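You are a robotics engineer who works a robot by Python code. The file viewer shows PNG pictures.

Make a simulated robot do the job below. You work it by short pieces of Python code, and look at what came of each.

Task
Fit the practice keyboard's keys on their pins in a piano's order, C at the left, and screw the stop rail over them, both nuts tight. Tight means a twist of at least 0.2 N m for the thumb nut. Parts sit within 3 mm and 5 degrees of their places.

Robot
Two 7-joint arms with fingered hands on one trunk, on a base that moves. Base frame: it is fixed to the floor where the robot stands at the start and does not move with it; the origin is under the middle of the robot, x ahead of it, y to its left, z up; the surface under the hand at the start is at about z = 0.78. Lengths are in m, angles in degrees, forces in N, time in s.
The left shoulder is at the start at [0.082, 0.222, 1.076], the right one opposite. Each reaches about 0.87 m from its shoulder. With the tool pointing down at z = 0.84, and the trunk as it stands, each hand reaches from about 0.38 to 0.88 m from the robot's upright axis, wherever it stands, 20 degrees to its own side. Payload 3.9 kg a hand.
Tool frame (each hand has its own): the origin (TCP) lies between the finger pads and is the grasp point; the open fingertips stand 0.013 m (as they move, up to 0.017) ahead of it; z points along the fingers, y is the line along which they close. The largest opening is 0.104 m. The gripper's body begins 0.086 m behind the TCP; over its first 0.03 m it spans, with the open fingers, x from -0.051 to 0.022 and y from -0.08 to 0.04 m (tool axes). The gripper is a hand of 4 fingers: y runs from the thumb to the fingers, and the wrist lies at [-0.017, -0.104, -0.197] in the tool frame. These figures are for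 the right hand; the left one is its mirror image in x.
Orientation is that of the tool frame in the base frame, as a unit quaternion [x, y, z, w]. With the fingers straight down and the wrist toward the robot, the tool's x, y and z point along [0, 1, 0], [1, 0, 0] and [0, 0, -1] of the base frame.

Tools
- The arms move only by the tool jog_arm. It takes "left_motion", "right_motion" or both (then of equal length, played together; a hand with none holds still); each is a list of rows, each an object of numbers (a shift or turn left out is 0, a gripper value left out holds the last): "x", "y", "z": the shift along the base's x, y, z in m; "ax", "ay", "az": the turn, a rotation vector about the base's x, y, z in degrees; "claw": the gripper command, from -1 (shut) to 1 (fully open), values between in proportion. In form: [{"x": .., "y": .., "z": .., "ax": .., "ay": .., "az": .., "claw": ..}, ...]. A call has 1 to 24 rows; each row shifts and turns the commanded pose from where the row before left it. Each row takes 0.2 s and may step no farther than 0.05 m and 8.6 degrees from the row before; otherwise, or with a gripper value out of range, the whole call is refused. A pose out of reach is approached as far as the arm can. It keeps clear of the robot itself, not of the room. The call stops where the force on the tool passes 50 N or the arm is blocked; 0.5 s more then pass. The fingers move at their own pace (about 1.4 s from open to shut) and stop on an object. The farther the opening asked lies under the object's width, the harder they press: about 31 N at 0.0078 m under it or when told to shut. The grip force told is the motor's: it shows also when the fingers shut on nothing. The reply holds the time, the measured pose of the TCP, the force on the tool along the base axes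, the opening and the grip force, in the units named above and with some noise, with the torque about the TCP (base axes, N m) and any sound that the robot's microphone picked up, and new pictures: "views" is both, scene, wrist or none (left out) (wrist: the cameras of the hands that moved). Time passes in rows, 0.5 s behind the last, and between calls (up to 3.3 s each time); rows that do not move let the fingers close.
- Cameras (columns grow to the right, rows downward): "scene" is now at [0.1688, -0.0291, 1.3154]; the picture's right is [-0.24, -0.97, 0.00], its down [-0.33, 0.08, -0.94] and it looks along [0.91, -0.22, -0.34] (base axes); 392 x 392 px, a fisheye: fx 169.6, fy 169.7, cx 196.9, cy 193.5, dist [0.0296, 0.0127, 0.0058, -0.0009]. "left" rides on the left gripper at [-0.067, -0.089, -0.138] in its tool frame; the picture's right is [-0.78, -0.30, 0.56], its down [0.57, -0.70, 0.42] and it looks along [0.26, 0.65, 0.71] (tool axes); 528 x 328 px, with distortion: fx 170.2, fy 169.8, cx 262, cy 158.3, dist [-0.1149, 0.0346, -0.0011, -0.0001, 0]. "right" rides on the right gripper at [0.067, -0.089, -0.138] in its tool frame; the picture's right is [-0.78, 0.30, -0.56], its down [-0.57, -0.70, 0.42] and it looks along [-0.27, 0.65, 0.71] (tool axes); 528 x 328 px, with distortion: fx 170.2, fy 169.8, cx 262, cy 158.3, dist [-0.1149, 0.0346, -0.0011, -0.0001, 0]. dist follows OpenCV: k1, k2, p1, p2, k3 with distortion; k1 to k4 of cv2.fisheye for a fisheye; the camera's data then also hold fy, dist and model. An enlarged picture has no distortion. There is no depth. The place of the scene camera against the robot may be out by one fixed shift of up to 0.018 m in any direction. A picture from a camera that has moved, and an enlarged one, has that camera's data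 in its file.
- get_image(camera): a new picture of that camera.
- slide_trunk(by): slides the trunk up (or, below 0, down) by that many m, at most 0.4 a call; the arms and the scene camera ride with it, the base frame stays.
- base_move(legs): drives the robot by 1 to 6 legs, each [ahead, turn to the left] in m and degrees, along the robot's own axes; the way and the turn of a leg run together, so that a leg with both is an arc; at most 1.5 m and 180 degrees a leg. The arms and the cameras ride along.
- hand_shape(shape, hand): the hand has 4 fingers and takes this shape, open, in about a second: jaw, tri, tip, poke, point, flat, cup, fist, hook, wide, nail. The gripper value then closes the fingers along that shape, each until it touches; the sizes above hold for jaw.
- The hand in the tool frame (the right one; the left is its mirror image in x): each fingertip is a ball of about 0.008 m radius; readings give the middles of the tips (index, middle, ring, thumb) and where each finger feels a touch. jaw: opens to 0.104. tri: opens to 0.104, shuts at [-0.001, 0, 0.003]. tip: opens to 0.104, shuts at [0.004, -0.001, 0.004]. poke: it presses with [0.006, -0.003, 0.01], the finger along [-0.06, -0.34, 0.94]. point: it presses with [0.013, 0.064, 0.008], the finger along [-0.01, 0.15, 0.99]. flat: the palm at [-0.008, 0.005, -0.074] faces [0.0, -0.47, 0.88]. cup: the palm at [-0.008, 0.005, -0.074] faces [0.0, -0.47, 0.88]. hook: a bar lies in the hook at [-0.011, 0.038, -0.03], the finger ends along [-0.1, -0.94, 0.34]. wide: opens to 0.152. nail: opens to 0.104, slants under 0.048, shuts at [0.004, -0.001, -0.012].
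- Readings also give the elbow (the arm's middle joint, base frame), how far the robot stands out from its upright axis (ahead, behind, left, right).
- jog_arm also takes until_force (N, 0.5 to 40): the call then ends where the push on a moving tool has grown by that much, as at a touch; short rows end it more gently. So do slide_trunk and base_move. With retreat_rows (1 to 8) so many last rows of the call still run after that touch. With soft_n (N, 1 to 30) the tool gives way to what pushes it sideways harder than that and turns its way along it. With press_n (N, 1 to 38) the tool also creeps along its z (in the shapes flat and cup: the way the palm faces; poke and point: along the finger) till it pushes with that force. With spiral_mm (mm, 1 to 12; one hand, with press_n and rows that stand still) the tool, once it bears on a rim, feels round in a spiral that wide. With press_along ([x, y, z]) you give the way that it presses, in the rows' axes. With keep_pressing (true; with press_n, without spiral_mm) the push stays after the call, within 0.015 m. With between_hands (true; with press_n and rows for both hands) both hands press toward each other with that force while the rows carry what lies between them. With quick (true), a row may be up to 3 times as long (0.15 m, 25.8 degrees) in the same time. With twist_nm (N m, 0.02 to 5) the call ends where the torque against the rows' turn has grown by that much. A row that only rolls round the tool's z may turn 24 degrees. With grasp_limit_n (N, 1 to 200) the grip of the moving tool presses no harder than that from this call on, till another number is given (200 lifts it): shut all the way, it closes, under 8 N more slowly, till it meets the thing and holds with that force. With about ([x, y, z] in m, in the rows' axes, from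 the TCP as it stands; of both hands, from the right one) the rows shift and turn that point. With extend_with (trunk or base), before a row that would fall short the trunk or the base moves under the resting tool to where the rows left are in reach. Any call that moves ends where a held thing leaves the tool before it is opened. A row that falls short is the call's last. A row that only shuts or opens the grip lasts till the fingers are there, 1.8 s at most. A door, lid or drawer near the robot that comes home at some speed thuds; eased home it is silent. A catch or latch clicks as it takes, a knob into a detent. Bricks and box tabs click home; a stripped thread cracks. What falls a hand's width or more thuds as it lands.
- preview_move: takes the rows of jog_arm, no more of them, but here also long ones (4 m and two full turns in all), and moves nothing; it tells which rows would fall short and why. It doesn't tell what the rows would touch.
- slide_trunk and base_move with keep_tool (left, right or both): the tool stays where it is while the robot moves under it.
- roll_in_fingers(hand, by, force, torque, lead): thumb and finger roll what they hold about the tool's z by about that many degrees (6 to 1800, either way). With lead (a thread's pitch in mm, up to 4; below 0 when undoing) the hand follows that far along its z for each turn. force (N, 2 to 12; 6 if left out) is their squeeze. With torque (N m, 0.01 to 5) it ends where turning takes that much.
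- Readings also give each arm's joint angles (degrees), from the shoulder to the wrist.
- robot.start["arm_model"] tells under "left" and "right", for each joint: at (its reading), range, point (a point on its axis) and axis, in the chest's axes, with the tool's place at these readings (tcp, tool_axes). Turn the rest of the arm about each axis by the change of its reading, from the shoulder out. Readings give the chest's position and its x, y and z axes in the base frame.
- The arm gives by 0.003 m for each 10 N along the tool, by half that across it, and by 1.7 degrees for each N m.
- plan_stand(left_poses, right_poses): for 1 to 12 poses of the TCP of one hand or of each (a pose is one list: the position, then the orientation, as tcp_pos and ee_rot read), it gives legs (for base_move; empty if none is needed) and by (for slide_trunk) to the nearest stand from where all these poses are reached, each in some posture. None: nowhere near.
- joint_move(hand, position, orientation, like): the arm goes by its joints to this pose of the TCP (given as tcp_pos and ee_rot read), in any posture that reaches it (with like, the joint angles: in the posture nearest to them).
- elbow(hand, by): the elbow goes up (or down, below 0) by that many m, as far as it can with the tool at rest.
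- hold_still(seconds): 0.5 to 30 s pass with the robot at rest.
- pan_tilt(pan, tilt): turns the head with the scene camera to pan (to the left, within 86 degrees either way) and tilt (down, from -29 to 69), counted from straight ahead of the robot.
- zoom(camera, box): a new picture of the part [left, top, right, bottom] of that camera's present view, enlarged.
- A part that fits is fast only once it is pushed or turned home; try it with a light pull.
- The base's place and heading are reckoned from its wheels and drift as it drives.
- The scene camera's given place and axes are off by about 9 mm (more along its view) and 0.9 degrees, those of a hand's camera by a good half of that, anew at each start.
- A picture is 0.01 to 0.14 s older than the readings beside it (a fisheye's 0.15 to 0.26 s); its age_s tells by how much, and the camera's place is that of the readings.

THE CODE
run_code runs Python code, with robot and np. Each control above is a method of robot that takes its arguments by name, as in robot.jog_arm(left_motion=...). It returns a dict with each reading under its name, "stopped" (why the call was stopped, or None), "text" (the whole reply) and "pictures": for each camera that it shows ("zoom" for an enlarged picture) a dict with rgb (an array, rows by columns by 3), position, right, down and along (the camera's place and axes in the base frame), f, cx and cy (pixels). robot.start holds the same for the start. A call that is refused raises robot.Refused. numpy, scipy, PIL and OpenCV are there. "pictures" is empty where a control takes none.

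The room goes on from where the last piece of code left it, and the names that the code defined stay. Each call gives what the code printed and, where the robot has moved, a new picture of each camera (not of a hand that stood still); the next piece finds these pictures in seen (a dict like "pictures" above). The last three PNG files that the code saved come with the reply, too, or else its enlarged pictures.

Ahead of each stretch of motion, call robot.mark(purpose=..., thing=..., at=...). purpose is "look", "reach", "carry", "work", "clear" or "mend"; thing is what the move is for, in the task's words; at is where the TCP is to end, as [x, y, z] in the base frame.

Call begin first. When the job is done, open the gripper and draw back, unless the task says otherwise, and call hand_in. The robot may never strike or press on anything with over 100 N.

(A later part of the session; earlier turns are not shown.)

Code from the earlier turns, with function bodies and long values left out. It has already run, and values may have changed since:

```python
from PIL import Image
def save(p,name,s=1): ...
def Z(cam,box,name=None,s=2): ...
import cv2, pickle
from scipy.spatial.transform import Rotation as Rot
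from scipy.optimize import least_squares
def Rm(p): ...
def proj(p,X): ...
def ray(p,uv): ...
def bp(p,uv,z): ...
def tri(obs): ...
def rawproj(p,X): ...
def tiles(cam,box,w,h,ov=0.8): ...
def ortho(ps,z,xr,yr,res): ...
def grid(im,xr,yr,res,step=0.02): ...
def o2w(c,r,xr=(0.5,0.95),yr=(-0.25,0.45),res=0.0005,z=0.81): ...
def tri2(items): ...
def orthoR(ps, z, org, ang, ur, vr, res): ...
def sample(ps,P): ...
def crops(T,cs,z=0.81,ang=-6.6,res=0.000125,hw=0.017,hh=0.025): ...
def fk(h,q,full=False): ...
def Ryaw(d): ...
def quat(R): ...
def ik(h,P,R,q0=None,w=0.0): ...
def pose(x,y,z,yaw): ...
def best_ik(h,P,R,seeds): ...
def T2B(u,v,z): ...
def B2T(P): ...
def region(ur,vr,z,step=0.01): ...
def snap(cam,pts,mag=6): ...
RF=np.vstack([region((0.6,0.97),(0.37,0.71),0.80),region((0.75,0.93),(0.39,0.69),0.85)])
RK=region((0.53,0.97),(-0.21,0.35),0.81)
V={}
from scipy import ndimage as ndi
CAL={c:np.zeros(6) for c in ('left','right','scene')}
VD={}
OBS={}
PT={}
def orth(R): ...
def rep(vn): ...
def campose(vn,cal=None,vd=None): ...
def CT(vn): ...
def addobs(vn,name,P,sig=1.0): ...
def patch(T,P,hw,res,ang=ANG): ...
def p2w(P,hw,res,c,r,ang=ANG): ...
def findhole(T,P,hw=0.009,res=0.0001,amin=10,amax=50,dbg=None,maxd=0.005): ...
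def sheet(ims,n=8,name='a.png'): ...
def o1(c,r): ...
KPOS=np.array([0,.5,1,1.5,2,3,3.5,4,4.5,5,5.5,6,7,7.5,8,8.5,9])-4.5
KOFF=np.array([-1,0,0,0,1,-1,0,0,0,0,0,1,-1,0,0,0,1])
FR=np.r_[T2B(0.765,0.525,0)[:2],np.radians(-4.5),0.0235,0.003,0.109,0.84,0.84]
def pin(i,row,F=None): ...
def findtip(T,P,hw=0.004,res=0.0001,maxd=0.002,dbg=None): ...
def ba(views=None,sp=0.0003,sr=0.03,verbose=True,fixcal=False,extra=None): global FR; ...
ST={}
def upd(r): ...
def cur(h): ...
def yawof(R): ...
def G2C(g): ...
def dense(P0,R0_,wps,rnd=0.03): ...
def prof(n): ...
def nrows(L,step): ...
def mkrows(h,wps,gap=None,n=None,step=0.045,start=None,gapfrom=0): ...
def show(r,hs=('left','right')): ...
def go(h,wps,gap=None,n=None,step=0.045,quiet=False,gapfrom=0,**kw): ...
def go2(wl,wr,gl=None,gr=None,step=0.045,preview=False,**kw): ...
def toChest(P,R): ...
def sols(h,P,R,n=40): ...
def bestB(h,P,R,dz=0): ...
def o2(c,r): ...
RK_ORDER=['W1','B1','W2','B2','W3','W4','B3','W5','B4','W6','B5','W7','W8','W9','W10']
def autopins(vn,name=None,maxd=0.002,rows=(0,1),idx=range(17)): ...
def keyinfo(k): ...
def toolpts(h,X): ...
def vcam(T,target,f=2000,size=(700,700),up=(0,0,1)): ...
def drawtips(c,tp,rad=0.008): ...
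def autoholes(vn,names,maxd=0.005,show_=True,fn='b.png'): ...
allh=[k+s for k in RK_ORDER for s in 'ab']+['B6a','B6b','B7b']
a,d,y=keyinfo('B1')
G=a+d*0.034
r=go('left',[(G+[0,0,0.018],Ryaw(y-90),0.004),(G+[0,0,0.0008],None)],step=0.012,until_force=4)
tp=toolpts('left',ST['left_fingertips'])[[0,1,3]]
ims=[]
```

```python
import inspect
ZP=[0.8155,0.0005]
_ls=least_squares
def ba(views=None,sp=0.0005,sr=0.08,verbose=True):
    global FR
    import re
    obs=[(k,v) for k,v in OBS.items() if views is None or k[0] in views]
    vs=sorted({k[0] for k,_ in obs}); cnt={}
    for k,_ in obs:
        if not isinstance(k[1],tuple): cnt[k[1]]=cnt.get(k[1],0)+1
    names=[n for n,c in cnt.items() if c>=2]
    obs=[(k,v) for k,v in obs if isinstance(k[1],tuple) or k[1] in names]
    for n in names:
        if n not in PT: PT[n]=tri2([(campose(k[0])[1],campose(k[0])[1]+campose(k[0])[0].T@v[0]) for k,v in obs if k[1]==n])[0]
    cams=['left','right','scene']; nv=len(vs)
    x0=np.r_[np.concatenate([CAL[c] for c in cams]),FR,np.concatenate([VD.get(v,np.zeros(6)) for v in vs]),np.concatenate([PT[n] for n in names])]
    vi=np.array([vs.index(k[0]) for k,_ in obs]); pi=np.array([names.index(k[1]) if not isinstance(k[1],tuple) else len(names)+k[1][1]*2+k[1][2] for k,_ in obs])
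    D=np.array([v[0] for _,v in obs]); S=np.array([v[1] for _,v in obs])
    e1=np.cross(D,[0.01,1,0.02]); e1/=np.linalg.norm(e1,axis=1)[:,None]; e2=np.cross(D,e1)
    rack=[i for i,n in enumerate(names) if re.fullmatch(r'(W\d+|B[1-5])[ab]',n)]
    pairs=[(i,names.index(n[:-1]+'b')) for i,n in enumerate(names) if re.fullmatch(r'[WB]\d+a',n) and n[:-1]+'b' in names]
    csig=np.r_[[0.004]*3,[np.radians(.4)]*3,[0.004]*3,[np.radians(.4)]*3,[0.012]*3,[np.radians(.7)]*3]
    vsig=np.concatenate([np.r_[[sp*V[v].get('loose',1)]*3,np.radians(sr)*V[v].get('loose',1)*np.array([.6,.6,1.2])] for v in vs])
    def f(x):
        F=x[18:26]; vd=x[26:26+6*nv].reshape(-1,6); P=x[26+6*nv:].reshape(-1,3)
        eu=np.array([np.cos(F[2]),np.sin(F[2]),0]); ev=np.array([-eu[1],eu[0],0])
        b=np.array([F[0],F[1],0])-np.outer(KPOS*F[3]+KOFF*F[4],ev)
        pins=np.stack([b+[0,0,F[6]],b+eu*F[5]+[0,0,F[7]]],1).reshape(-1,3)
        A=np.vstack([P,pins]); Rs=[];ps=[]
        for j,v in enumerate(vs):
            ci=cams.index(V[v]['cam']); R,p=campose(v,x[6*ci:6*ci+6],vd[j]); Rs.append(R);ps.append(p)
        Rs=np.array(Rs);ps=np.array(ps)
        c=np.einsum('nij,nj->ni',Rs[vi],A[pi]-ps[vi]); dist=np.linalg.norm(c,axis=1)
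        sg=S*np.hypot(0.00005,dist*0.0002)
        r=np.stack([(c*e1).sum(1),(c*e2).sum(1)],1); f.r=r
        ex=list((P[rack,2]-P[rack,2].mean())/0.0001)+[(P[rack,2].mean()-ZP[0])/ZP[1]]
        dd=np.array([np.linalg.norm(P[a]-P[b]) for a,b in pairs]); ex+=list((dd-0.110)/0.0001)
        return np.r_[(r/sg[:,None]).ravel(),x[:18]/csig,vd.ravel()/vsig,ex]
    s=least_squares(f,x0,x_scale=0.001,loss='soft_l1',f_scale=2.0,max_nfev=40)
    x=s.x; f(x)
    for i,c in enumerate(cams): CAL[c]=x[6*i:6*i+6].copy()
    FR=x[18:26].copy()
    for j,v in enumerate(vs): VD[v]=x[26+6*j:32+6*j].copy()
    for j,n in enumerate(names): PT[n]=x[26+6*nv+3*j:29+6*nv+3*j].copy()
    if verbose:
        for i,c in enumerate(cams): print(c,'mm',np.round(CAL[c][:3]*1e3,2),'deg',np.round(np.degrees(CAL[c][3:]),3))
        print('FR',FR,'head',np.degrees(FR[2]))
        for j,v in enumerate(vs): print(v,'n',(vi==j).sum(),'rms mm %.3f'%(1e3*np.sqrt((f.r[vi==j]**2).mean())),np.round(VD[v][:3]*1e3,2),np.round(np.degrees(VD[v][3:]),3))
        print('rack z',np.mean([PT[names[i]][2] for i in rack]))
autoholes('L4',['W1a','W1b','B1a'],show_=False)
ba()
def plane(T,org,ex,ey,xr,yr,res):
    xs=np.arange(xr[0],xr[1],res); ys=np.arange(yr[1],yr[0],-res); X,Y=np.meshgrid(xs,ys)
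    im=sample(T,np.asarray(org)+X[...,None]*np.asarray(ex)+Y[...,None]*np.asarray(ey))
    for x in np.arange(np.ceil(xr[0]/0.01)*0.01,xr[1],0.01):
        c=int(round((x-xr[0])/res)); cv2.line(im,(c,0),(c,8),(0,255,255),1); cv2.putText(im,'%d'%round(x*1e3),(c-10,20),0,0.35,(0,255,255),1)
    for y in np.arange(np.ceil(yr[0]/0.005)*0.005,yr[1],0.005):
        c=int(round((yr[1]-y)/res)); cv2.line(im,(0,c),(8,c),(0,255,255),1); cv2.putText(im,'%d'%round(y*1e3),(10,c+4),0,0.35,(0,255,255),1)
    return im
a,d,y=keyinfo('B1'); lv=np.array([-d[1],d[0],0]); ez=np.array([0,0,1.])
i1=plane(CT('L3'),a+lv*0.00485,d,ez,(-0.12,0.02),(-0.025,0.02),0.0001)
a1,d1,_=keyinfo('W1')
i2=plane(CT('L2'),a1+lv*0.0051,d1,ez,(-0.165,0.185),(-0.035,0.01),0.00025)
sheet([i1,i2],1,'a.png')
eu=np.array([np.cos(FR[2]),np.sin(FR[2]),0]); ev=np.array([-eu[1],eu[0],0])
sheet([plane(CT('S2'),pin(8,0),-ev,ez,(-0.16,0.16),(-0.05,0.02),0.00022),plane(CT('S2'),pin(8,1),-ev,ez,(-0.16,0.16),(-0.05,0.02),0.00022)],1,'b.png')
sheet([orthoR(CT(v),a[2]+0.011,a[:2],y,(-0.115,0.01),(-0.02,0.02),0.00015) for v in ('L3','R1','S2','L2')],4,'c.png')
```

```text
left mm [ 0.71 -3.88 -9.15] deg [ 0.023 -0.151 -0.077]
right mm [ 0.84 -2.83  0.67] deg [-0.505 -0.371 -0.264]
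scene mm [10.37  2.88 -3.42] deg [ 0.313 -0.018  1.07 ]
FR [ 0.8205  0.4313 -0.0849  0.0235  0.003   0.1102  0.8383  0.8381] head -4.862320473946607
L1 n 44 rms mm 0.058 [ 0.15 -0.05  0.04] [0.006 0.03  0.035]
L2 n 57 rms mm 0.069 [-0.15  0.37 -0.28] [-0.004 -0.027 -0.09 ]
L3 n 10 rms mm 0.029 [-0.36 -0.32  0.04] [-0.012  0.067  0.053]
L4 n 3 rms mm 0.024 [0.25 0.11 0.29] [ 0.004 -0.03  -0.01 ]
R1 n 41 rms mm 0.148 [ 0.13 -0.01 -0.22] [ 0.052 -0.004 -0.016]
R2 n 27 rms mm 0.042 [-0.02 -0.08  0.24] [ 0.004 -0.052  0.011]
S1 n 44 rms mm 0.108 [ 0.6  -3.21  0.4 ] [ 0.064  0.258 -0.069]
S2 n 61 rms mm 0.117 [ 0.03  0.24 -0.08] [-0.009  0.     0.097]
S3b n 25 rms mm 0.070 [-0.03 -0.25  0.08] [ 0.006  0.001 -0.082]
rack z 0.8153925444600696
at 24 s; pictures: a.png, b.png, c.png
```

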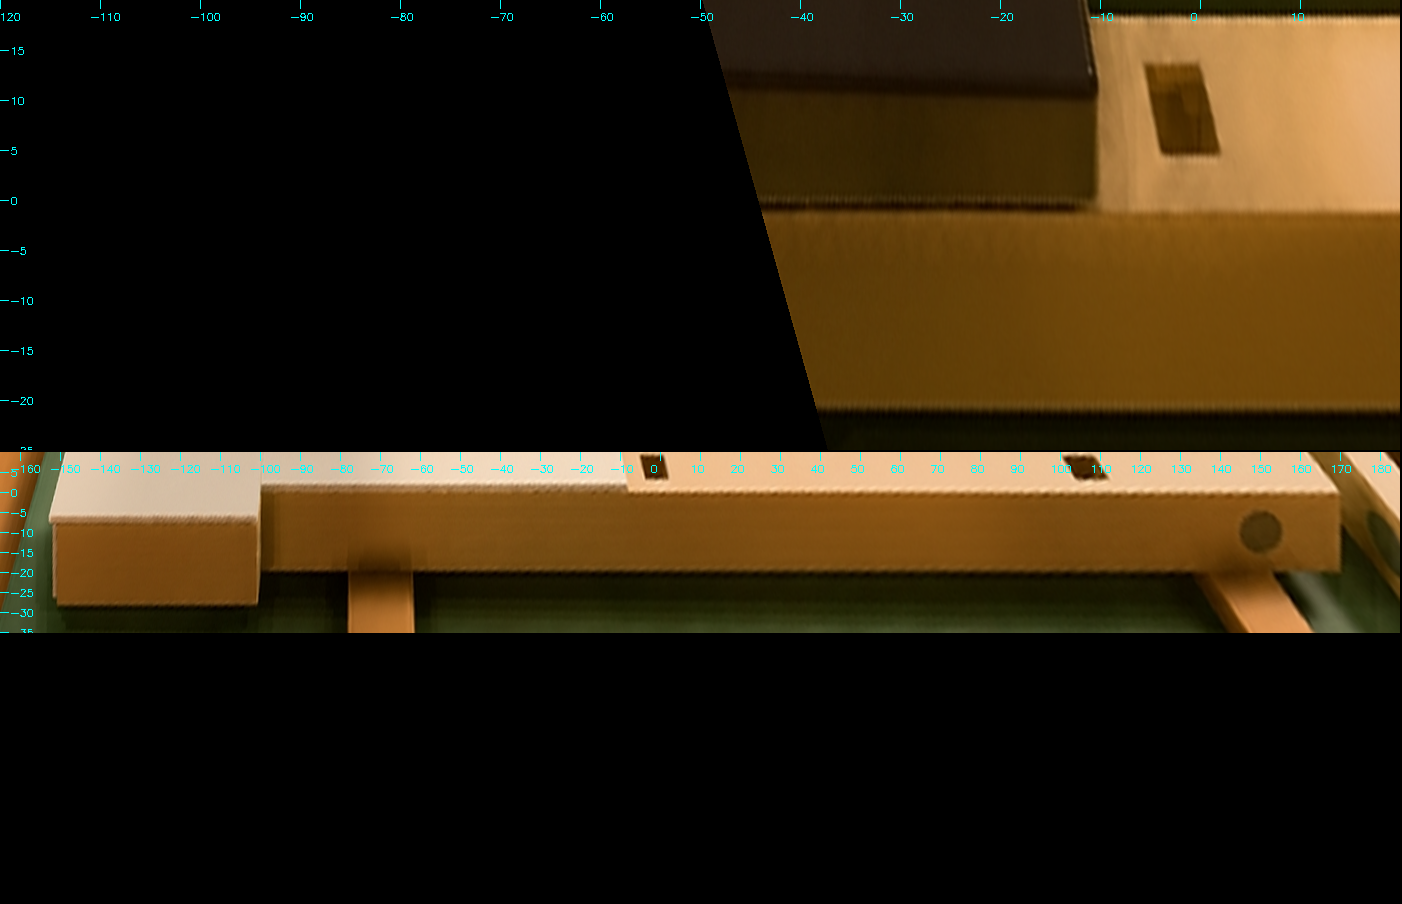

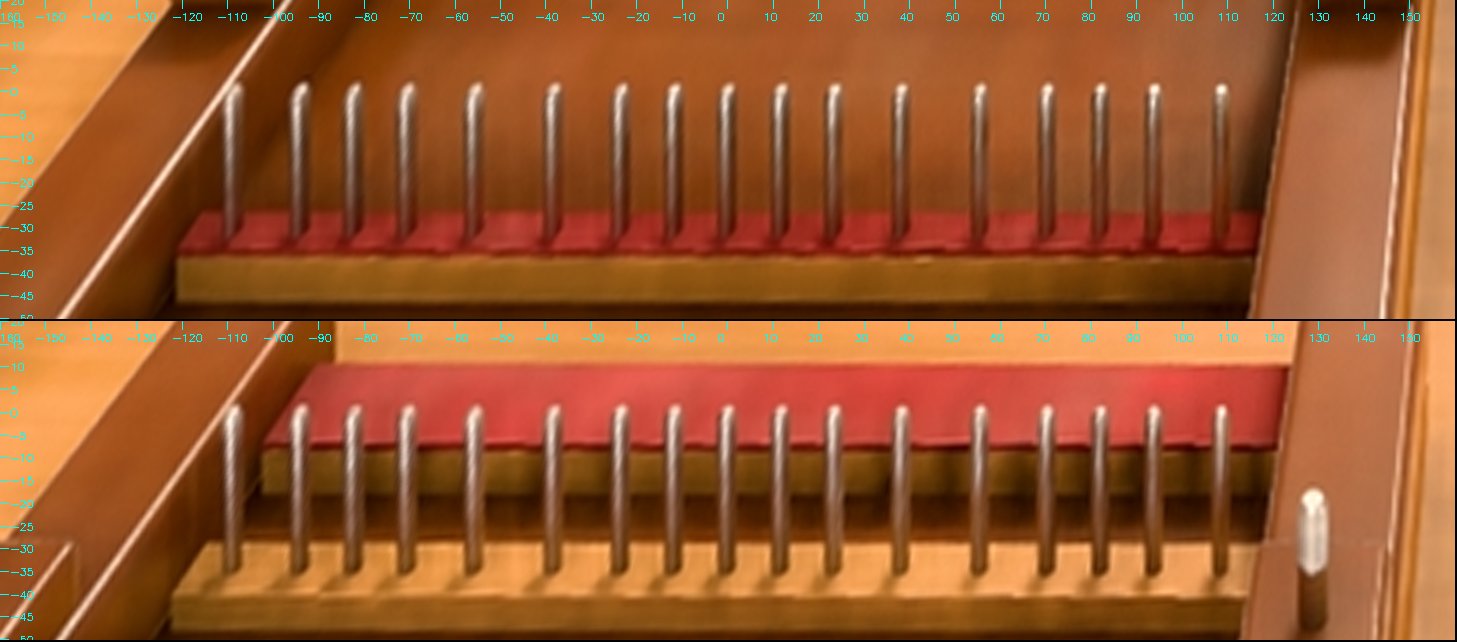

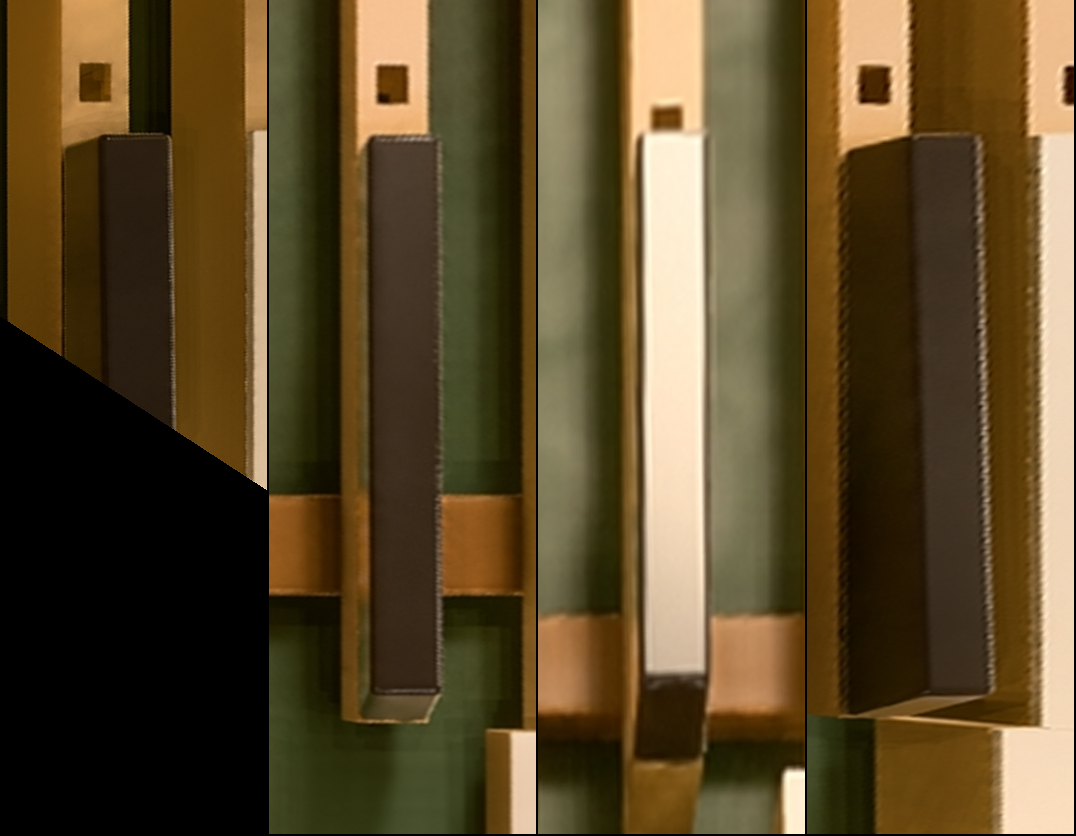

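```python
a,d,y=keyinfo('B1'); G=a-d*0.027; G[2]=0.8268
print(B2T(G))
robot.mark(purpose='reach',thing='black key for F#, by its raised top',at=list(G))
P,R=cur('left')
r=go('left',[(P+[0,0,0.02]-d*0.008,Ryaw(y-90),0.012),(G+[0,0,0.016],None,0.01),(G,None)],step=0.025,gap=0.017)
tp=toolpts('left',ST['left_fingertips'])[[0,1,3]]
V['L5']=snap('left',region((0.58,0.88),(0.24,0.32),0.815)); 
V['S4']=snap('scene',np.vstack([tp,tp+[0,0,0.04],tp-[0,0,0.04],tp+[0,0.04,0],tp-[0,0.04,0]])); VD['S4']=VD['S3b']
ims=[]
for vn,f in (('L5',1300),('S4',4500)):
    c=vcam(CT(vn),cur('left')[0],f,(650,600)); drawtips(c,tp); ims.append(c['rgb'])
sheet(ims,2)
```

```text
[0.6704 0.2796 0.8268]
left uvz [0.6707 0.2789 0.8265] yaw -97.80 tilt [-0.13 -0.22] F [-0.6, -1.0, 0.0] T [-0.04, -0.01, 0.03] gap 0.0175 grip 0.1 q [44.8, 32.1, -43.0, 112.5, 73.5, -78.1, -21.2]
clock: 25.7 | left_touch: [-, [0.011, 0.0237, 0.0088], -, -] | left joints allow a turn about the tool's z of: [170.0, -110.0]
at 26 s; pictures: scene, left, a.png
```

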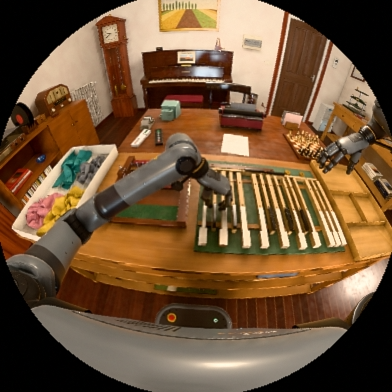

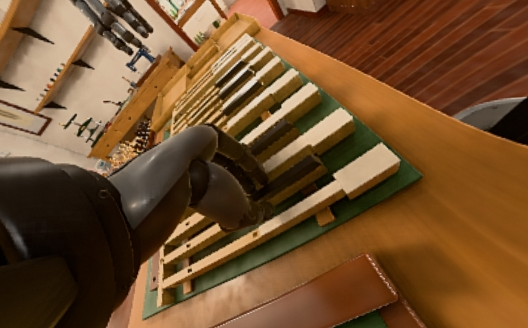

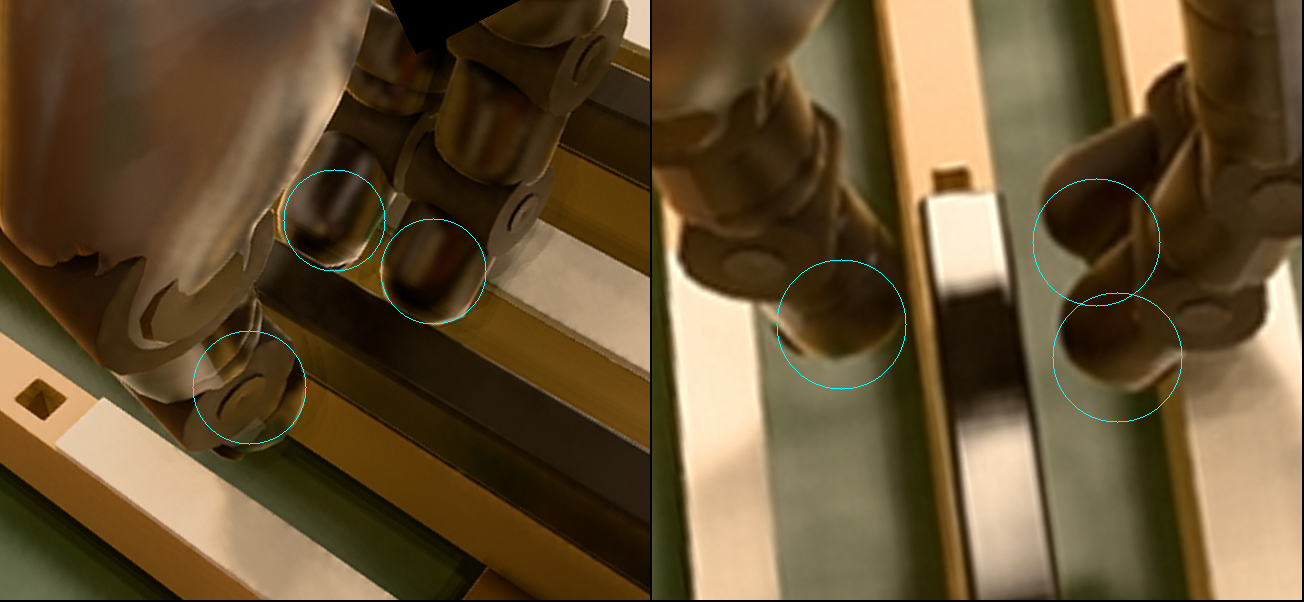

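```python
V['S4']=snap('scene',np.vstack([tp,tp+[0,0,0.04],tp-[0,0,0.04],tp+[0,0.04,0],tp-[0,0.04,0]])); VD['S4']=VD['S3b']
c=vcam(CT('S4'),cur('left')[0],4500,(650,600)); drawtips(c,tp); ims=[c['rgb']]
robot.mark(purpose='reach',thing='black key for F#',at=list(G))
r=upd(robot.jog_arm(left_motion=[{'claw':-1}],grasp_limit_n=18)); show(r,('left',)); print(r['left_fingertips'])
Pg,Rg=cur('left')
robot.mark(purpose='carry',thing='black key for F#',at=list(pin(6,0)-eu*0.027+[0,0,0.005]))
r=go('left',[(Pg+[0,0,0.07],None)],step=0.03); print(r['left_fingertips'])
P,R=cur('left')
V['L6']=snap('left',np.array([P+d*s+[0,0,-0.012]+lv*t for s in np.arange(-0.08,0.21,0.01) for t in (-0.01,0,0.01)]))
print(V['L6']['raw']['age_s'])
sheet(ims+[orthoR(CT('L6'),P[2]-(Pg[2]-a[2]),P[:2],y,(-0.09,0.21),(-0.04,0.04),0.0003)],2)
```

```text
left uvz [0.6705 0.2789 0.8265] yaw -97.80 tilt [-0.24 -0.21] F [-0.1, 0.1, 1.3] T [0.01, -0.01, -0.04] gap 0.0065 grip 17.7 q [44.9, 32.1, -43.0, 112.4, 73.6, -78.1, -21.3]
clock: 26.8 | left_mean force: [0.35, -0.18, 0.43] | left_touch: [[-0.0077, 0.005, 0.004], [0.0111, 0.0049, 0.0035], -, [0.0006, -0.0055, 0.0027]] | right_mean force: [0.31, -0.15, 0.03] | left joints allow a turn about the tool's z of: [170.0, -110.0]
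[[-0.0077, 0.0112, 0.0042], [0.0117, 0.0105, 0.0038], [0.0297, -0.0067, -0.0563], [0.0008, -0.0121, 0.0028]]
left uvz [0.6707 0.28   0.8961] yaw -97.80 tilt [-0.24 -0.21] F [-1.3, -0.9, -0.5] T [-0.03, 0.05, -0.01] gap 0.0061 grip 18.1 q [51.0, 32.4, -37.8, 113.9, 79.2, -84.0, -16.7]
clock: 28.0 | left_touch: [[-0.0091, 0.0047, 0.0029], [0.0113, 0.0046, 0.0044], -, [0.0005, -0.0061, 0.0033]] | left joints allow a turn about the tool's z of: [160.0, -170.0]
[[-0.0077, 0.0112, 0.0042], [0.0117, 0.0105, 0.0038], [0.0303, -0.0058, -0.0637], [0.0019, -0.0119, 0.0022]]
0.021
at 28 s; pictures: scene, left, a.png
```

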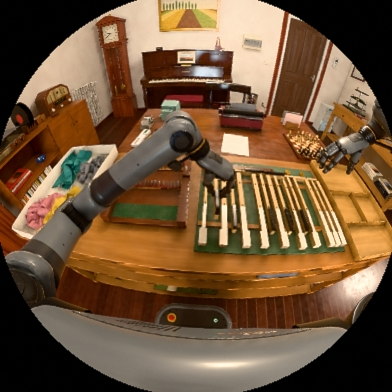

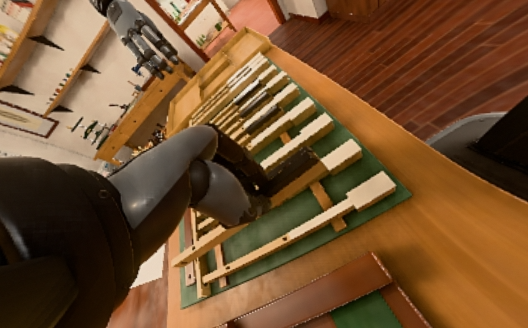

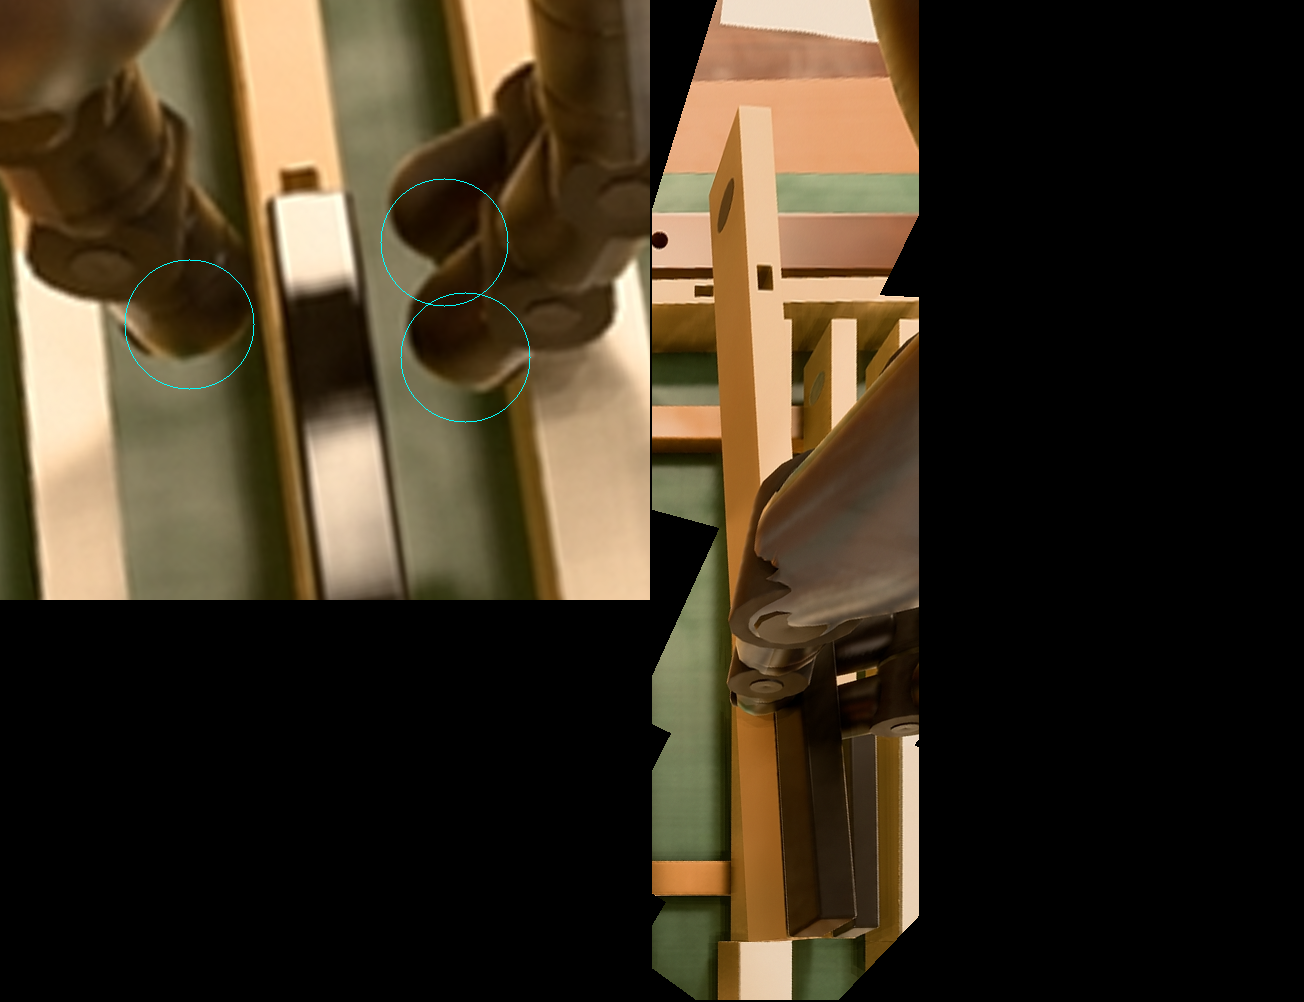

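```python
DIM=dict(wn=10.3,ww=16.4,wb=10.5,hh=20.0,se=170.,sb=-98.,wh=22.3,sf=-150.,sh=-100.,iv=1.5,off=3.05)
def kedges(kind,side,D=None):
    D=DIM if D is None else D
    w={'B':D['wb'],'D':D['wn'],'C':D['ww'],'E':D['ww']}[kind]/2; H=-D['hh']; se=D['se']; E=[]
    def add(a,b,n,wt=1.,top=True): E.append((a,b,n,wt,top))
    for sg in (1,-1): add((-4,sg*w,0),(se-3,sg*w,0),22)
    s0=D['sb'] if kind=='B' else D['sh']
    add((s0+25,side*w,H),(se-3,side*w,H),28,1.,False)
    add((se,-w+1.5,0),(se,w-1.5,0),3,2.); add((se,side*w,-3),(se,side*w,H+3),4,1.5,False)
    for c,l in ((0,2.95),(110,4.1)):
        for sg in (1,-1):
            add((c-l+1.2,sg*2.4,0),(c+l-1.2,sg*2.4,0),2,2.); add((c+sg*l,-1.2,0),(c+sg*l,1.2,0),2,2.)
    if kind=='B':
        add((s0,side*w,-3),(s0,side*w,H+3),4,1.5,False); add((s0+3,side*w,H),(s0+22,side*w,H),3,1.,False)
    else:
        o={'D':0,'C':-D['off'],'E':D['off']}[kind]; wh=D['wh']/2; iv=D['iv']
        add((D['sf']+4,o-side*wh,iv),(D['sh']-4,o-side*wh,iv),7,1.)
        add((D['sf']+5,o+side*wh,H),(D['sh']-4,o+side*wh,H),7,1.,False)
        add((D['sf'],o-wh+3,iv),(D['sf'],o+wh-3,iv),5,1.5)
        add((D['sh']+4,-side*w,iv),(-14,-side*w,iv),10,1.)
    P=[];Dv=[];W=[];Tp=[]
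    for a,b,n,wt,top in E:
        a,b=np.array(a,float),np.array(b,float)
        for t in np.linspace(0,1,n): P.append(a+(b-a)*t); Dv.append((b-a)/np.linalg.norm(b-a)); W.append(wt); Tp.append(top)
    return np.array(P)*1e-3,np.array(Dv),np.array(W),np.array(Tp)
def kR(yaw,pitch=0,roll=0): return Rot.from_euler('ZYX',[yaw,pitch,roll],degrees=True).as_matrix()
def profiles(T,Pw,Dw,rng_,res=0.00005):
    o=np.array(T[0]['position']); vv=Pw-o; N=np.cross(Dw,vv); N/=np.linalg.norm(N,axis=1)[:,None]
    ks=np.arange(-rng_,rng_+1e-9,res); acc=0; valid=np.ones(len(Pw),bool)
    for al in (-0.0006,-0.0002,0.0002,0.0006):
        im=sample(T,Pw[:,None]+Dw[:,None]*al+N[:,None]*ks[None,:,None]).astype(np.float32); valid&=(im.sum(-1)>0).mean(1)>0.97; acc=acc+im/4
    sgm=max(0.00012,np.median(np.linalg.norm(vv,axis=1))/1100*0.7)/res
    g=np.linalg.norm(ndi.gaussian_filter1d(acc,sgm,axis=1,order=1,mode='nearest'),axis=-1)*sgm*2.5
    return N,ks,g,valid
def peaks(g,ks,sig):
    s=np.minimum(g,90)*np.exp(-0.5*(ks/sig)**2)[None]; lm=np.zeros_like(g,bool); lm[:,1:-1]=(g[:,1:-1]>=g[:,:-2])&(g[:,1:-1]>g[:,2:])
    i=np.argmax(s*lm,1); ok=lm[np.arange(len(g)),i]&(g[np.arange(len(g)),i]>14)
    return ks[i],ok
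# sizes from the rack
data=[]
for k,kind in (('W1','D'),('B1','B'),('W2','E'),('B2','B'),('W3','C')):
    a,d,y=keyinfo(k)
    for vn in ('L1','L3','R1','L2'):
        T=CT(vn); side=1 if np.dot(T[0]['position']-a,[-d[1],d[0],0])>0 else -1
        P,Dv,W,Tp=kedges(kind,side); R=kR(y); Pw=P@R.T+a
        N,ks,g,valid=profiles(T,Pw,Dv@R.T,0.002); kk,ok=peaks(g,ks,0.0012); ok&=valid
        if vn=='L3' and k!='W1': ok&=P[:,0]<0.005
        if vn=='L2' and k!='W1': ok&=Tp
        if vn=='R1': ok&=Tp
        data.append((kind,side,R,a,N[ok],(Pw+N*kk[:,None])[ok],ok))
nm=list(DIM)
def f(x):
    D=dict(zip(nm,x)); return np.r_[np.concatenate([((kedges(kind,side,D)[0][ok]@R.T+a-Q)*N).sum(1)*1e3 for kind,side,R,a,N,Q,ok in data]),(x-np.array(list(DIM.values())))*0.02]
s=least_squares(f,np.array(list(DIM.values())),loss='cauchy',f_scale=0.15); print(dict(zip(nm,np.round(s.x,2))),np.median(abs(s.fun)))
```

```text
{'wn': np.float64(10.04), 'ww': np.float64(16.32), 'wb': np.float64(10.91), 'hh': np.float64(19.75), 'se': np.float64(170.08), 'sb': np.float64(-98.0), 'wh': np.float64(22.36), 'sf': np.float64(-150.96), 'sh': np.float64(-100.0), 'iv': np.float64(1.83), 'off': np.float64(2.97)} 0.05124502485727673
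at 28 s; pictures: none, as the robot has not moved
```

```python
DIM.update(dict(zip(nm,[float(v) for v in s.x])))
def kpts(Pt,Rt,P): return P@Rt.T+Pt
def fitkey(vn,kind,a0,R0k,tcp=None,search=(4,3,0.002),free_sb=False,verbose=True,fn='a.png',rngs=(0.0025,0.0012,0.0006),mask=None):
    T=CT(vn); o=np.array(T[0]['position']); side=1 if np.dot(o-a0,R0k[:,1])>0 else -1
    P,Dv,W,Tp=kedges(kind,side); keep=np.ones(len(P),bool); piv=np.zeros(3)
    if tcp is not None:
        piv=R0k.T@(tcp-a0); st=P[:,0]-piv[0]
        keep=np.where(Tp,(st<-0.017)|(st>0.078),(st<-0.012)|(st>0.035))
    if mask is not None: keep&=mask(P,Tp)
    P,Dv,W,Tp=P[keep],Dv[keep],W[keep],Tp[keep]
    def pose(x):
        R=R0k@Rot.from_rotvec(x[3:]).as_matrix(); return a0+R0k@(piv+x[:3])-R@piv,R
    x=np.zeros(6)
    if search:
        # coarse search on wide profiles
        Pw=kpts(a0,R0k,P); N,ks,g,valid=profiles(T,Pw,Dv@R0k.T,0.018,0.0001); g=np.minimum(g,50); g=ndi.maximum_filter1d(g,5,axis=1); g=ndi.gaussian_filter1d(g,2,axis=1)*valid[:,None]*W[:,None]
        ii=np.arange(len(P)); best=[]; Dw=Dv@R0k.T; vv=Pw-o; U=np.cross(N,Dw); dep=(vv*U).sum(1)
        for pt in np.arange(-search[0],search[0]+1e-6,0.25):
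            for yw in np.arange(-search[1],search[1]+1e-6,0.15):
                ap,R=pose(np.r_[0,0,0,0,np.radians(pt),np.radians(yw)]); Q0=kpts(ap,R,P)
                for dy in np.arange(-search[2],search[2]+1e-9,0.0005):
                    Q=Q0+R0k[:,1]*dy-o; k=(Q*N).sum(1)*dep/(Q*U).sum(1); j=np.clip(np.round((k-ks[0])/0.0001).astype(int),0,len(ks)-1)
                    best.append((g[ii,j].sum(),pt,yw,dy))
        b=max(best); x=np.r_[0,b[3],0,0,np.radians(b[1]),np.radians(b[2])]
        if verbose: print('coarse',np.round(b,4))
    x00=x.copy()
    for rg in rngs+(0.0005,):
        ap,R=pose(x); Pw=kpts(ap,R,P); N,ks,g,valid=profiles(T,Pw,Dv@R.T,rg); kk,ok=peaks(g,ks,rg*0.6); ok&=valid; Q=Pw+N*kk[:,None]
        def f(x):
            ap,R=pose(x); r=((kpts(ap,R,P)-Q)*N).sum(1)[ok]*1e3; fs=max(0.1,rg*1e3*0.15)
            return np.r_[np.sign(r)*np.sqrt(np.log1p((r/fs)**2))*np.sqrt(W[ok]),x[:3]/0.002*0.7,x[3]/np.radians(3)*0.7]
        s=least_squares(f,x,x_scale=[1e-3]*3+[1e-2]*3); x=s.x
    ap,R=pose(x); r=((kpts(ap,R,P)-Q)*N).sum(1)*1e3; inl=ok&(abs(r)<0.2)
    if verbose: print('fit mm',np.round(x[:3]*1e3,2),'roll,pitch,yaw',np.round(np.degrees(x[3:]),2),'inliers %d/%d/%d'%(inl.sum(),valid.sum(),len(P)),'rms %.3f'%np.sqrt((r[inl]**2).mean()))
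    if fn:
        res=0.00022; ss=np.arange(-0.16 if kind!='B' else -0.11,0.18,res); ts=np.arange(0.03,-0.03,-res); S_,T_=np.meshgrid(ss,ts)
        im=sample(T,ap+S_[...,None]*R[:,0]+T_[...,None]*R[:,1])
        for p_,i_ in zip(kpts(ap,R,P),inl):
            dd=p_-o; q=R.T@(o+dd*np.dot(ap-o,R[:,2])/np.dot(dd,R[:,2])-ap)
            cv2.circle(im,(int(round((q[0]-ss[0])/res)),int(round((ts[0]-q[1])/res))),1,(0,255,255) if i_ else (255,0,0),-1)
        fitkey.im=im; Image.fromarray(im).save(fn)
    return ap,R
P,R=cur('left'); a,d,y=keyinfo('B1')
a0=P+R@Rg.T@(a-Pg); R0k=R@Rg.T@kR(y)
ap,Rk=fitkey('L6','B',a0,R0k,tcp=P,search=(6,3,0.002))
```

```text
coarse [2478.7493    1.75      2.1      -0.001 ]
fit mm [-0.09  0.1   4.43] roll,pitch,yaw [2.19 3.05 1.46] inliers 45/74/74 rms 0.054
at 28 s; pictures: a.png
```

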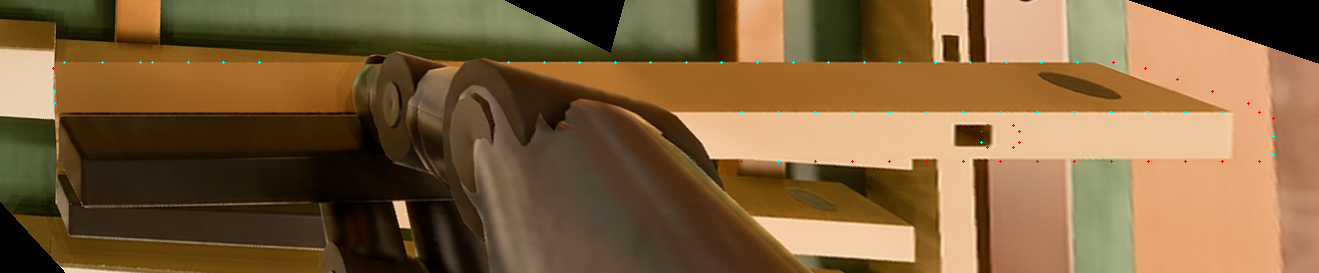

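```python
def inhand(vn,kind,a0,R0k,tcp,**kw):
    T=CT(vn); o=np.array(T[0]['position']); piv=R0k.T@(tcp-a0)
    b0=a0+R0k[:,0]*0.110
    f=findhole(T,b0,hw=0.02,res=0.00015,amin=22,amax=55,maxd=0.016)
    if f is not None and abs(f[1][1]/f[1][0]-1.7)<0.35:
        dr=f[0]-o; dr/=np.linalg.norm(dr)
        def pose(x):
            R=R0k@Rot.from_rotvec([0,x[0],x[1]]).as_matrix(); return a0+R0k@piv-R@piv,R
        def g(x):
            ap,R=pose(x); return np.cross(dr,ap+R[:,0]*0.11-o)*1e3
        x=least_squares(g,[0,0]).x; a1,R1=pose(x)
        print('from hole: pitch,yaw',np.round(np.degrees(x),2))
        ap,R=fitkey(vn,kind,a1,R1,tcp=tcp,search=None,**kw)
    else:
        print('rear hole not found',f); ap,R=fitkey(vn,kind,a0,R0k,tcp=tcp,search=(1.0,3,0.002),**kw)
    print('against the grasp: shift mm',np.round((R0k.T@(ap+R@piv-a0)-piv)*1e3,2),'roll,pitch,yaw',np.round(Rot.from_matrix(R0k.T@R).as_rotvec(degrees=True),2))
    return ap,R
ap,Rk=inhand('L6','B',a0,R0k,P)
```

```text
from hole: pitch,yaw [3.06 0.69]
fit mm [ 0.   -1.78  1.47] roll,pitch,yaw [3.02 0.63 0.46] inliers 67/74/74 rms 0.065
against the grasp: shift mm [ 0.1  -1.78  1.47] roll,pitch,yaw [3.02 3.71 1.08]
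at 28 s; pictures: a.png
```

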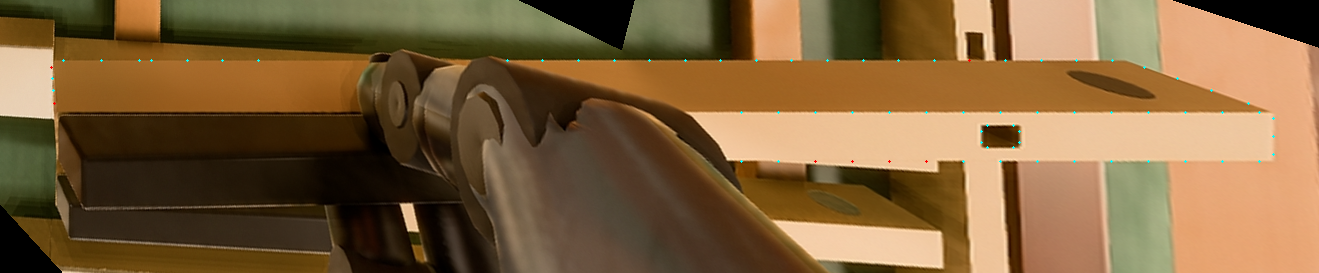

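```python
ZTIP=FR[6]+0.0012
def ktarget(i,clear):  # key pose with its underside `clear` above the pin tips
    p=pin(i,0); p[2]=FR[6]+0.0012+clear+DIM['hh']*1e-3; return p,kR(np.degrees(FR[2]))
def tcp_for(kp,kRm,hold):
    R=kRm@hold[1].T; return kp-R@hold[0],R
def hold_of(P,R,ap,Rk): return (R.T@(ap-P),R.T@Rk)
def register(vn,pins=True,names=(),sig=(0.0015,0.0015,0.0006,0.06,0.06,0.25),passes=2):
    for it in range(passes):
        dbg=autopins(vn,maxd=0.0022 if it==0 else 0.0012) if pins else []
        if names: autoholes(vn,names,show_=False)
        ob=[(pin(k[1][1],k[1][2]) if isinstance(k[1],tuple) else PT[k[1]],v[0],v[1]) for k,v in OBS.items() if k[0]==vn]
        if len(ob)<2: print('no landmarks',vn); return dbg
        X=np.array([o[0] for o in ob]); D=np.array([o[1] for o in ob]); S=np.array([o[2] for o in ob]); sg=np.r_[sig[:3],np.radians(sig[3:])]
        def f(x):
            R,p=campose(vn,None,x); c=(X-p)@R.T; e=np.cross(c,D); f.e=np.linalg.norm(e,axis=1)
            r=f.e/(S*0.00008); return np.r_[np.sqrt(np.log1p((r/1.5)**2)+1e-12)*1.5,x/sg]
        def f2(x):
            R,p=campose(vn,None,x); c=(X-p)@R.T; e=np.cross(c,D)/(S*0.00008)[:,None]; return np.r_[(e*w[:,None]).ravel(),x/sg]
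        w=np.ones(len(ob)); x=VD.get(vn,np.zeros(6))
        for k in range(6):
            x=least_squares(f2,x,x_scale=1e-3).x; f(x); w=1/np.sqrt(1+(f.e/(S*0.00012))**2)
        VD[vn]=x
    print(vn,'landmarks',len(ob),'median mm %.2f'%(np.median(f.e)*1e3),'shift',np.round(x[:3]*1e3,2),np.round(np.degrees(x[3:]),2))
    for k in [k for k in OBS if k[0]==vn]: OBS.pop(k)
    return dbg
def fitmulti(vns,kind,a0,R0k,tcp,rngs=(0.0015,0.0008,0.0005,0.0004),prior=(0.001,0.002,0.002),fn='a.png',mask=None):
    piv=R0k.T@(tcp-a0); VS=[]
    for vn in vns:
        T=CT(vn); o=np.array(T[0]['position']); side=1 if np.dot(o-a0,R0k[:,1])>0 else -1
        P,Dv,W,Tp=kedges(kind,side); st=P[:,0]-piv[0]
        if V[vn]['cam']!='scene': keep=np.where(Tp,(st<-0.017)|(st>0.078),(st<-0.012)|(st>0.035))
        else:
            keep=(st<-0.02)|(st>0.03); W=W*0.6
            if kind=='B': keep&=~(Tp&(P[:,0]<0.01))
            keep&=~((P[:,0]>0.169)&~Tp)
        if mask is not None: keep&=mask(P,Tp)
        VS.append((T,o,P[keep],Dv[keep],W[keep]))
    def pose(x):
        R=R0k@Rot.from_rotvec(x[3:]).as_matrix(); return a0+R0k@(piv+x[:3])-R@piv,R
    x=np.zeros(6)
    for rg in rngs:
        ap,R=pose(x); M=[]
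        for T,o,P,Dv,W in VS:
            Pw=kpts(ap,R,P); N,ks,g,valid=profiles(T,Pw,Dv@R.T,rg+0.0001); kk,ok=peaks(g,ks,rg*0.6); M.append((P,N,Pw+N*kk[:,None],ok&valid,W))
        def f(x):
            ap,R=pose(x); fs=max(0.1,rg*1e3*0.2); out=[]
            for P,N,Q,ok,W in M:
                r=((kpts(ap,R,P)-Q)*N).sum(1)[ok]*1e3; out.append(np.sign(r)*np.sqrt(np.log1p((r/fs)**2))*np.sqrt(W[ok]))
            return np.r_[np.concatenate(out),x[:3]/np.array(prior)*0.7,x[3]/np.radians(2)*0.7]
        x=least_squares(f,x,x_scale=[1e-3]*3+[1e-2]*3).x
    ap,R=pose(x); ims=[]; txt=''
    for (T,o,P,Dv,W),(P,N,Q,ok,W) in zip(VS,M):
        r=((kpts(ap,R,P)-Q)*N).sum(1)*1e3; inl=ok&(abs(r)<0.22); txt+=' %d/%d'%(inl.sum(),len(P))
        res=0.00024; ss=np.arange(-0.16,0.18,res); ts=np.arange(0.03,-0.03,-res); S_,T_=np.meshgrid(ss,ts)
        im=sample(T,ap+S_[...,None]*R[:,0]+T_[...,None]*R[:,1])
        for p_,i_ in zip(kpts(ap,R,P),inl):
            dd=p_-o; q=R.T@(o+dd*np.dot(ap-o,R[:,2])/np.dot(dd,R[:,2])-ap)
            cv2.circle(im,(int(round((q[0]-ss[0])/res)),int(round((ts[0]-q[1])/res))),1,(0,255,255) if i_ else (255,0,0),-1)
        ims.append(im)
    if fn: sheet(ims,1,fn)
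    print('key fit: change mm',np.round(x[:3]*1e3,2),'deg',np.round(np.degrees(x[3:]),2),'inliers',txt)
    return ap,R
def kerr(i,ap,Rk):
    F=kR(np.degrees(FR[2])); H=DIM['hh']*1e-3; out=[]
    for row in (0,1): out.append(F.T@(ap+Rk@[0.11*row,0,-H]-pin(i,row)-[0,0,0.0012])*1e3)
    print('hole mouths less pin tips (along, left, up) mm: a',np.round(out[0],2),'b',np.round(out[1],2),'roll,pitch,yaw',np.round(Rot.from_matrix(F.T@Rk).as_rotvec(degrees=True),2))
    return np.array(out)
NV=[10]
def keycloud(ap,Rk): return np.array([ap+Rk@[s,t,hh] for s in np.arange(-0.155,0.176,0.01) for t in (-0.012,0,0.012) for hh in (0,-0.02)])
def pincloud(): return np.array([pin(i,r_) for i in range(17) for r_ in (0,1)])
def measure(h,kind,i,hold,scene=True,**kw):
    P,R=cur(h); ap,Rk=P+R@hold[0],R@hold[1]; NV[0]+=1; vh='H%d'%NV[0]; vs='S%d'%NV[0]
    pts=np.vstack([keycloud(ap,Rk),pincloud()]); V[vh]=snap(h,pts); dbg=register(vh); vns=[vh]
    # tool pose in the registered world
    dR=Rot.from_rotvec(VD.get(vh,np.zeros(6))[3:]).as_matrix(); pc=campose(vh,None,np.zeros(6))[1]
    Pw=pc+VD.get(vh,np.zeros(6))[:3]+dR@(P-pc); Rw=dR@R
    if scene: V[vs]=snap('scene',pts); dbg+=register(vs,sig=(0.001,0.001,0.001,0.1,0.1,0.2)); vns.append(vs)
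    sheet(dbg,17,'b.png')
    ap,Rk=fitmulti(vns,kind,Pw+Rw@hold[0],Rw@hold[1],Pw,**kw)
    e=kerr(i,ap,Rk); measure.W=(Pw,Rw,P,R); measure.vns=vns
    return hold_of(Pw,Rw,ap,Rk),e
def to_robot(Pt,Rt):
    Pw,Rw,P,R=measure.W; dR=R@Rw.T; return P+dR@(Pt-Pw),dR@Rt
hold=hold_of(P,R,ap,Rk)
Pt,Rt=tcp_for(*ktarget(6,0.006),hold); print(B2T(Pt))
robot.mark(purpose='carry',thing='black key for F#',at=list(Pt-[0,0,0.03]))
mid=P+(Pt-P)*0.2; mid[2]=0.93; mid2=P+(Pt-P)*0.85; mid2[2]=0.925
rows=mkrows('left',[(mid,Rt,0.04),(mid2,None,0.04),(Pt,None)],step=0.04)+[{'x':0}]
r=upd(robot.jog_arm(left_motion=rows)); show(r,('left',))
hold,e=measure('left','B',6,hold,rngs=(0.003,0.0015,0.0008,0.0005,0.0004))
```

```text
[0.7389 0.5452 0.8748]
left uvz [0.7377 0.5438 0.8743] yaw -96.29 tilt [ 3.14 -3.49] F [0.8, 0.7, -0.6] T [-0.01, 0.05, 0.01] gap 0.0059 grip 17.9 q [32.7, 52.8, -12.3, 104.0, 96.0, -90.7, -51.4]
clock: 30.4 | left_touch: [[-0.0077, 0.0041, 0.0026], [0.0109, 0.004, 0.0037], -, [0.0019, -0.0058, 0.0031]] | left joints allow a turn about the tool's z of: [140.0, -190.0]
H11 landmarks 4 median mm 0.05 shift [ 0.16  0.85 -0.48] [0.02 0.02 0.04]
S11 landmarks 19 median mm 0.08 shift [ 0.27 -0.56  0.05] [ 0.04  0.02 -0.05]
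key fit: change mm [ 0.88 -0.7  -0.45] deg [-0.21  0.09  1.06] inliers  18/74 26/80
hole mouths less pin tips (along, left, up) mm: a [-0.34 -0.68  4.42] b [-0.58  1.23  4.36] roll,pitch,yaw [-0.1   0.14  1.  ]
at 30 s; pictures: scene, left, b.png, a.png
```

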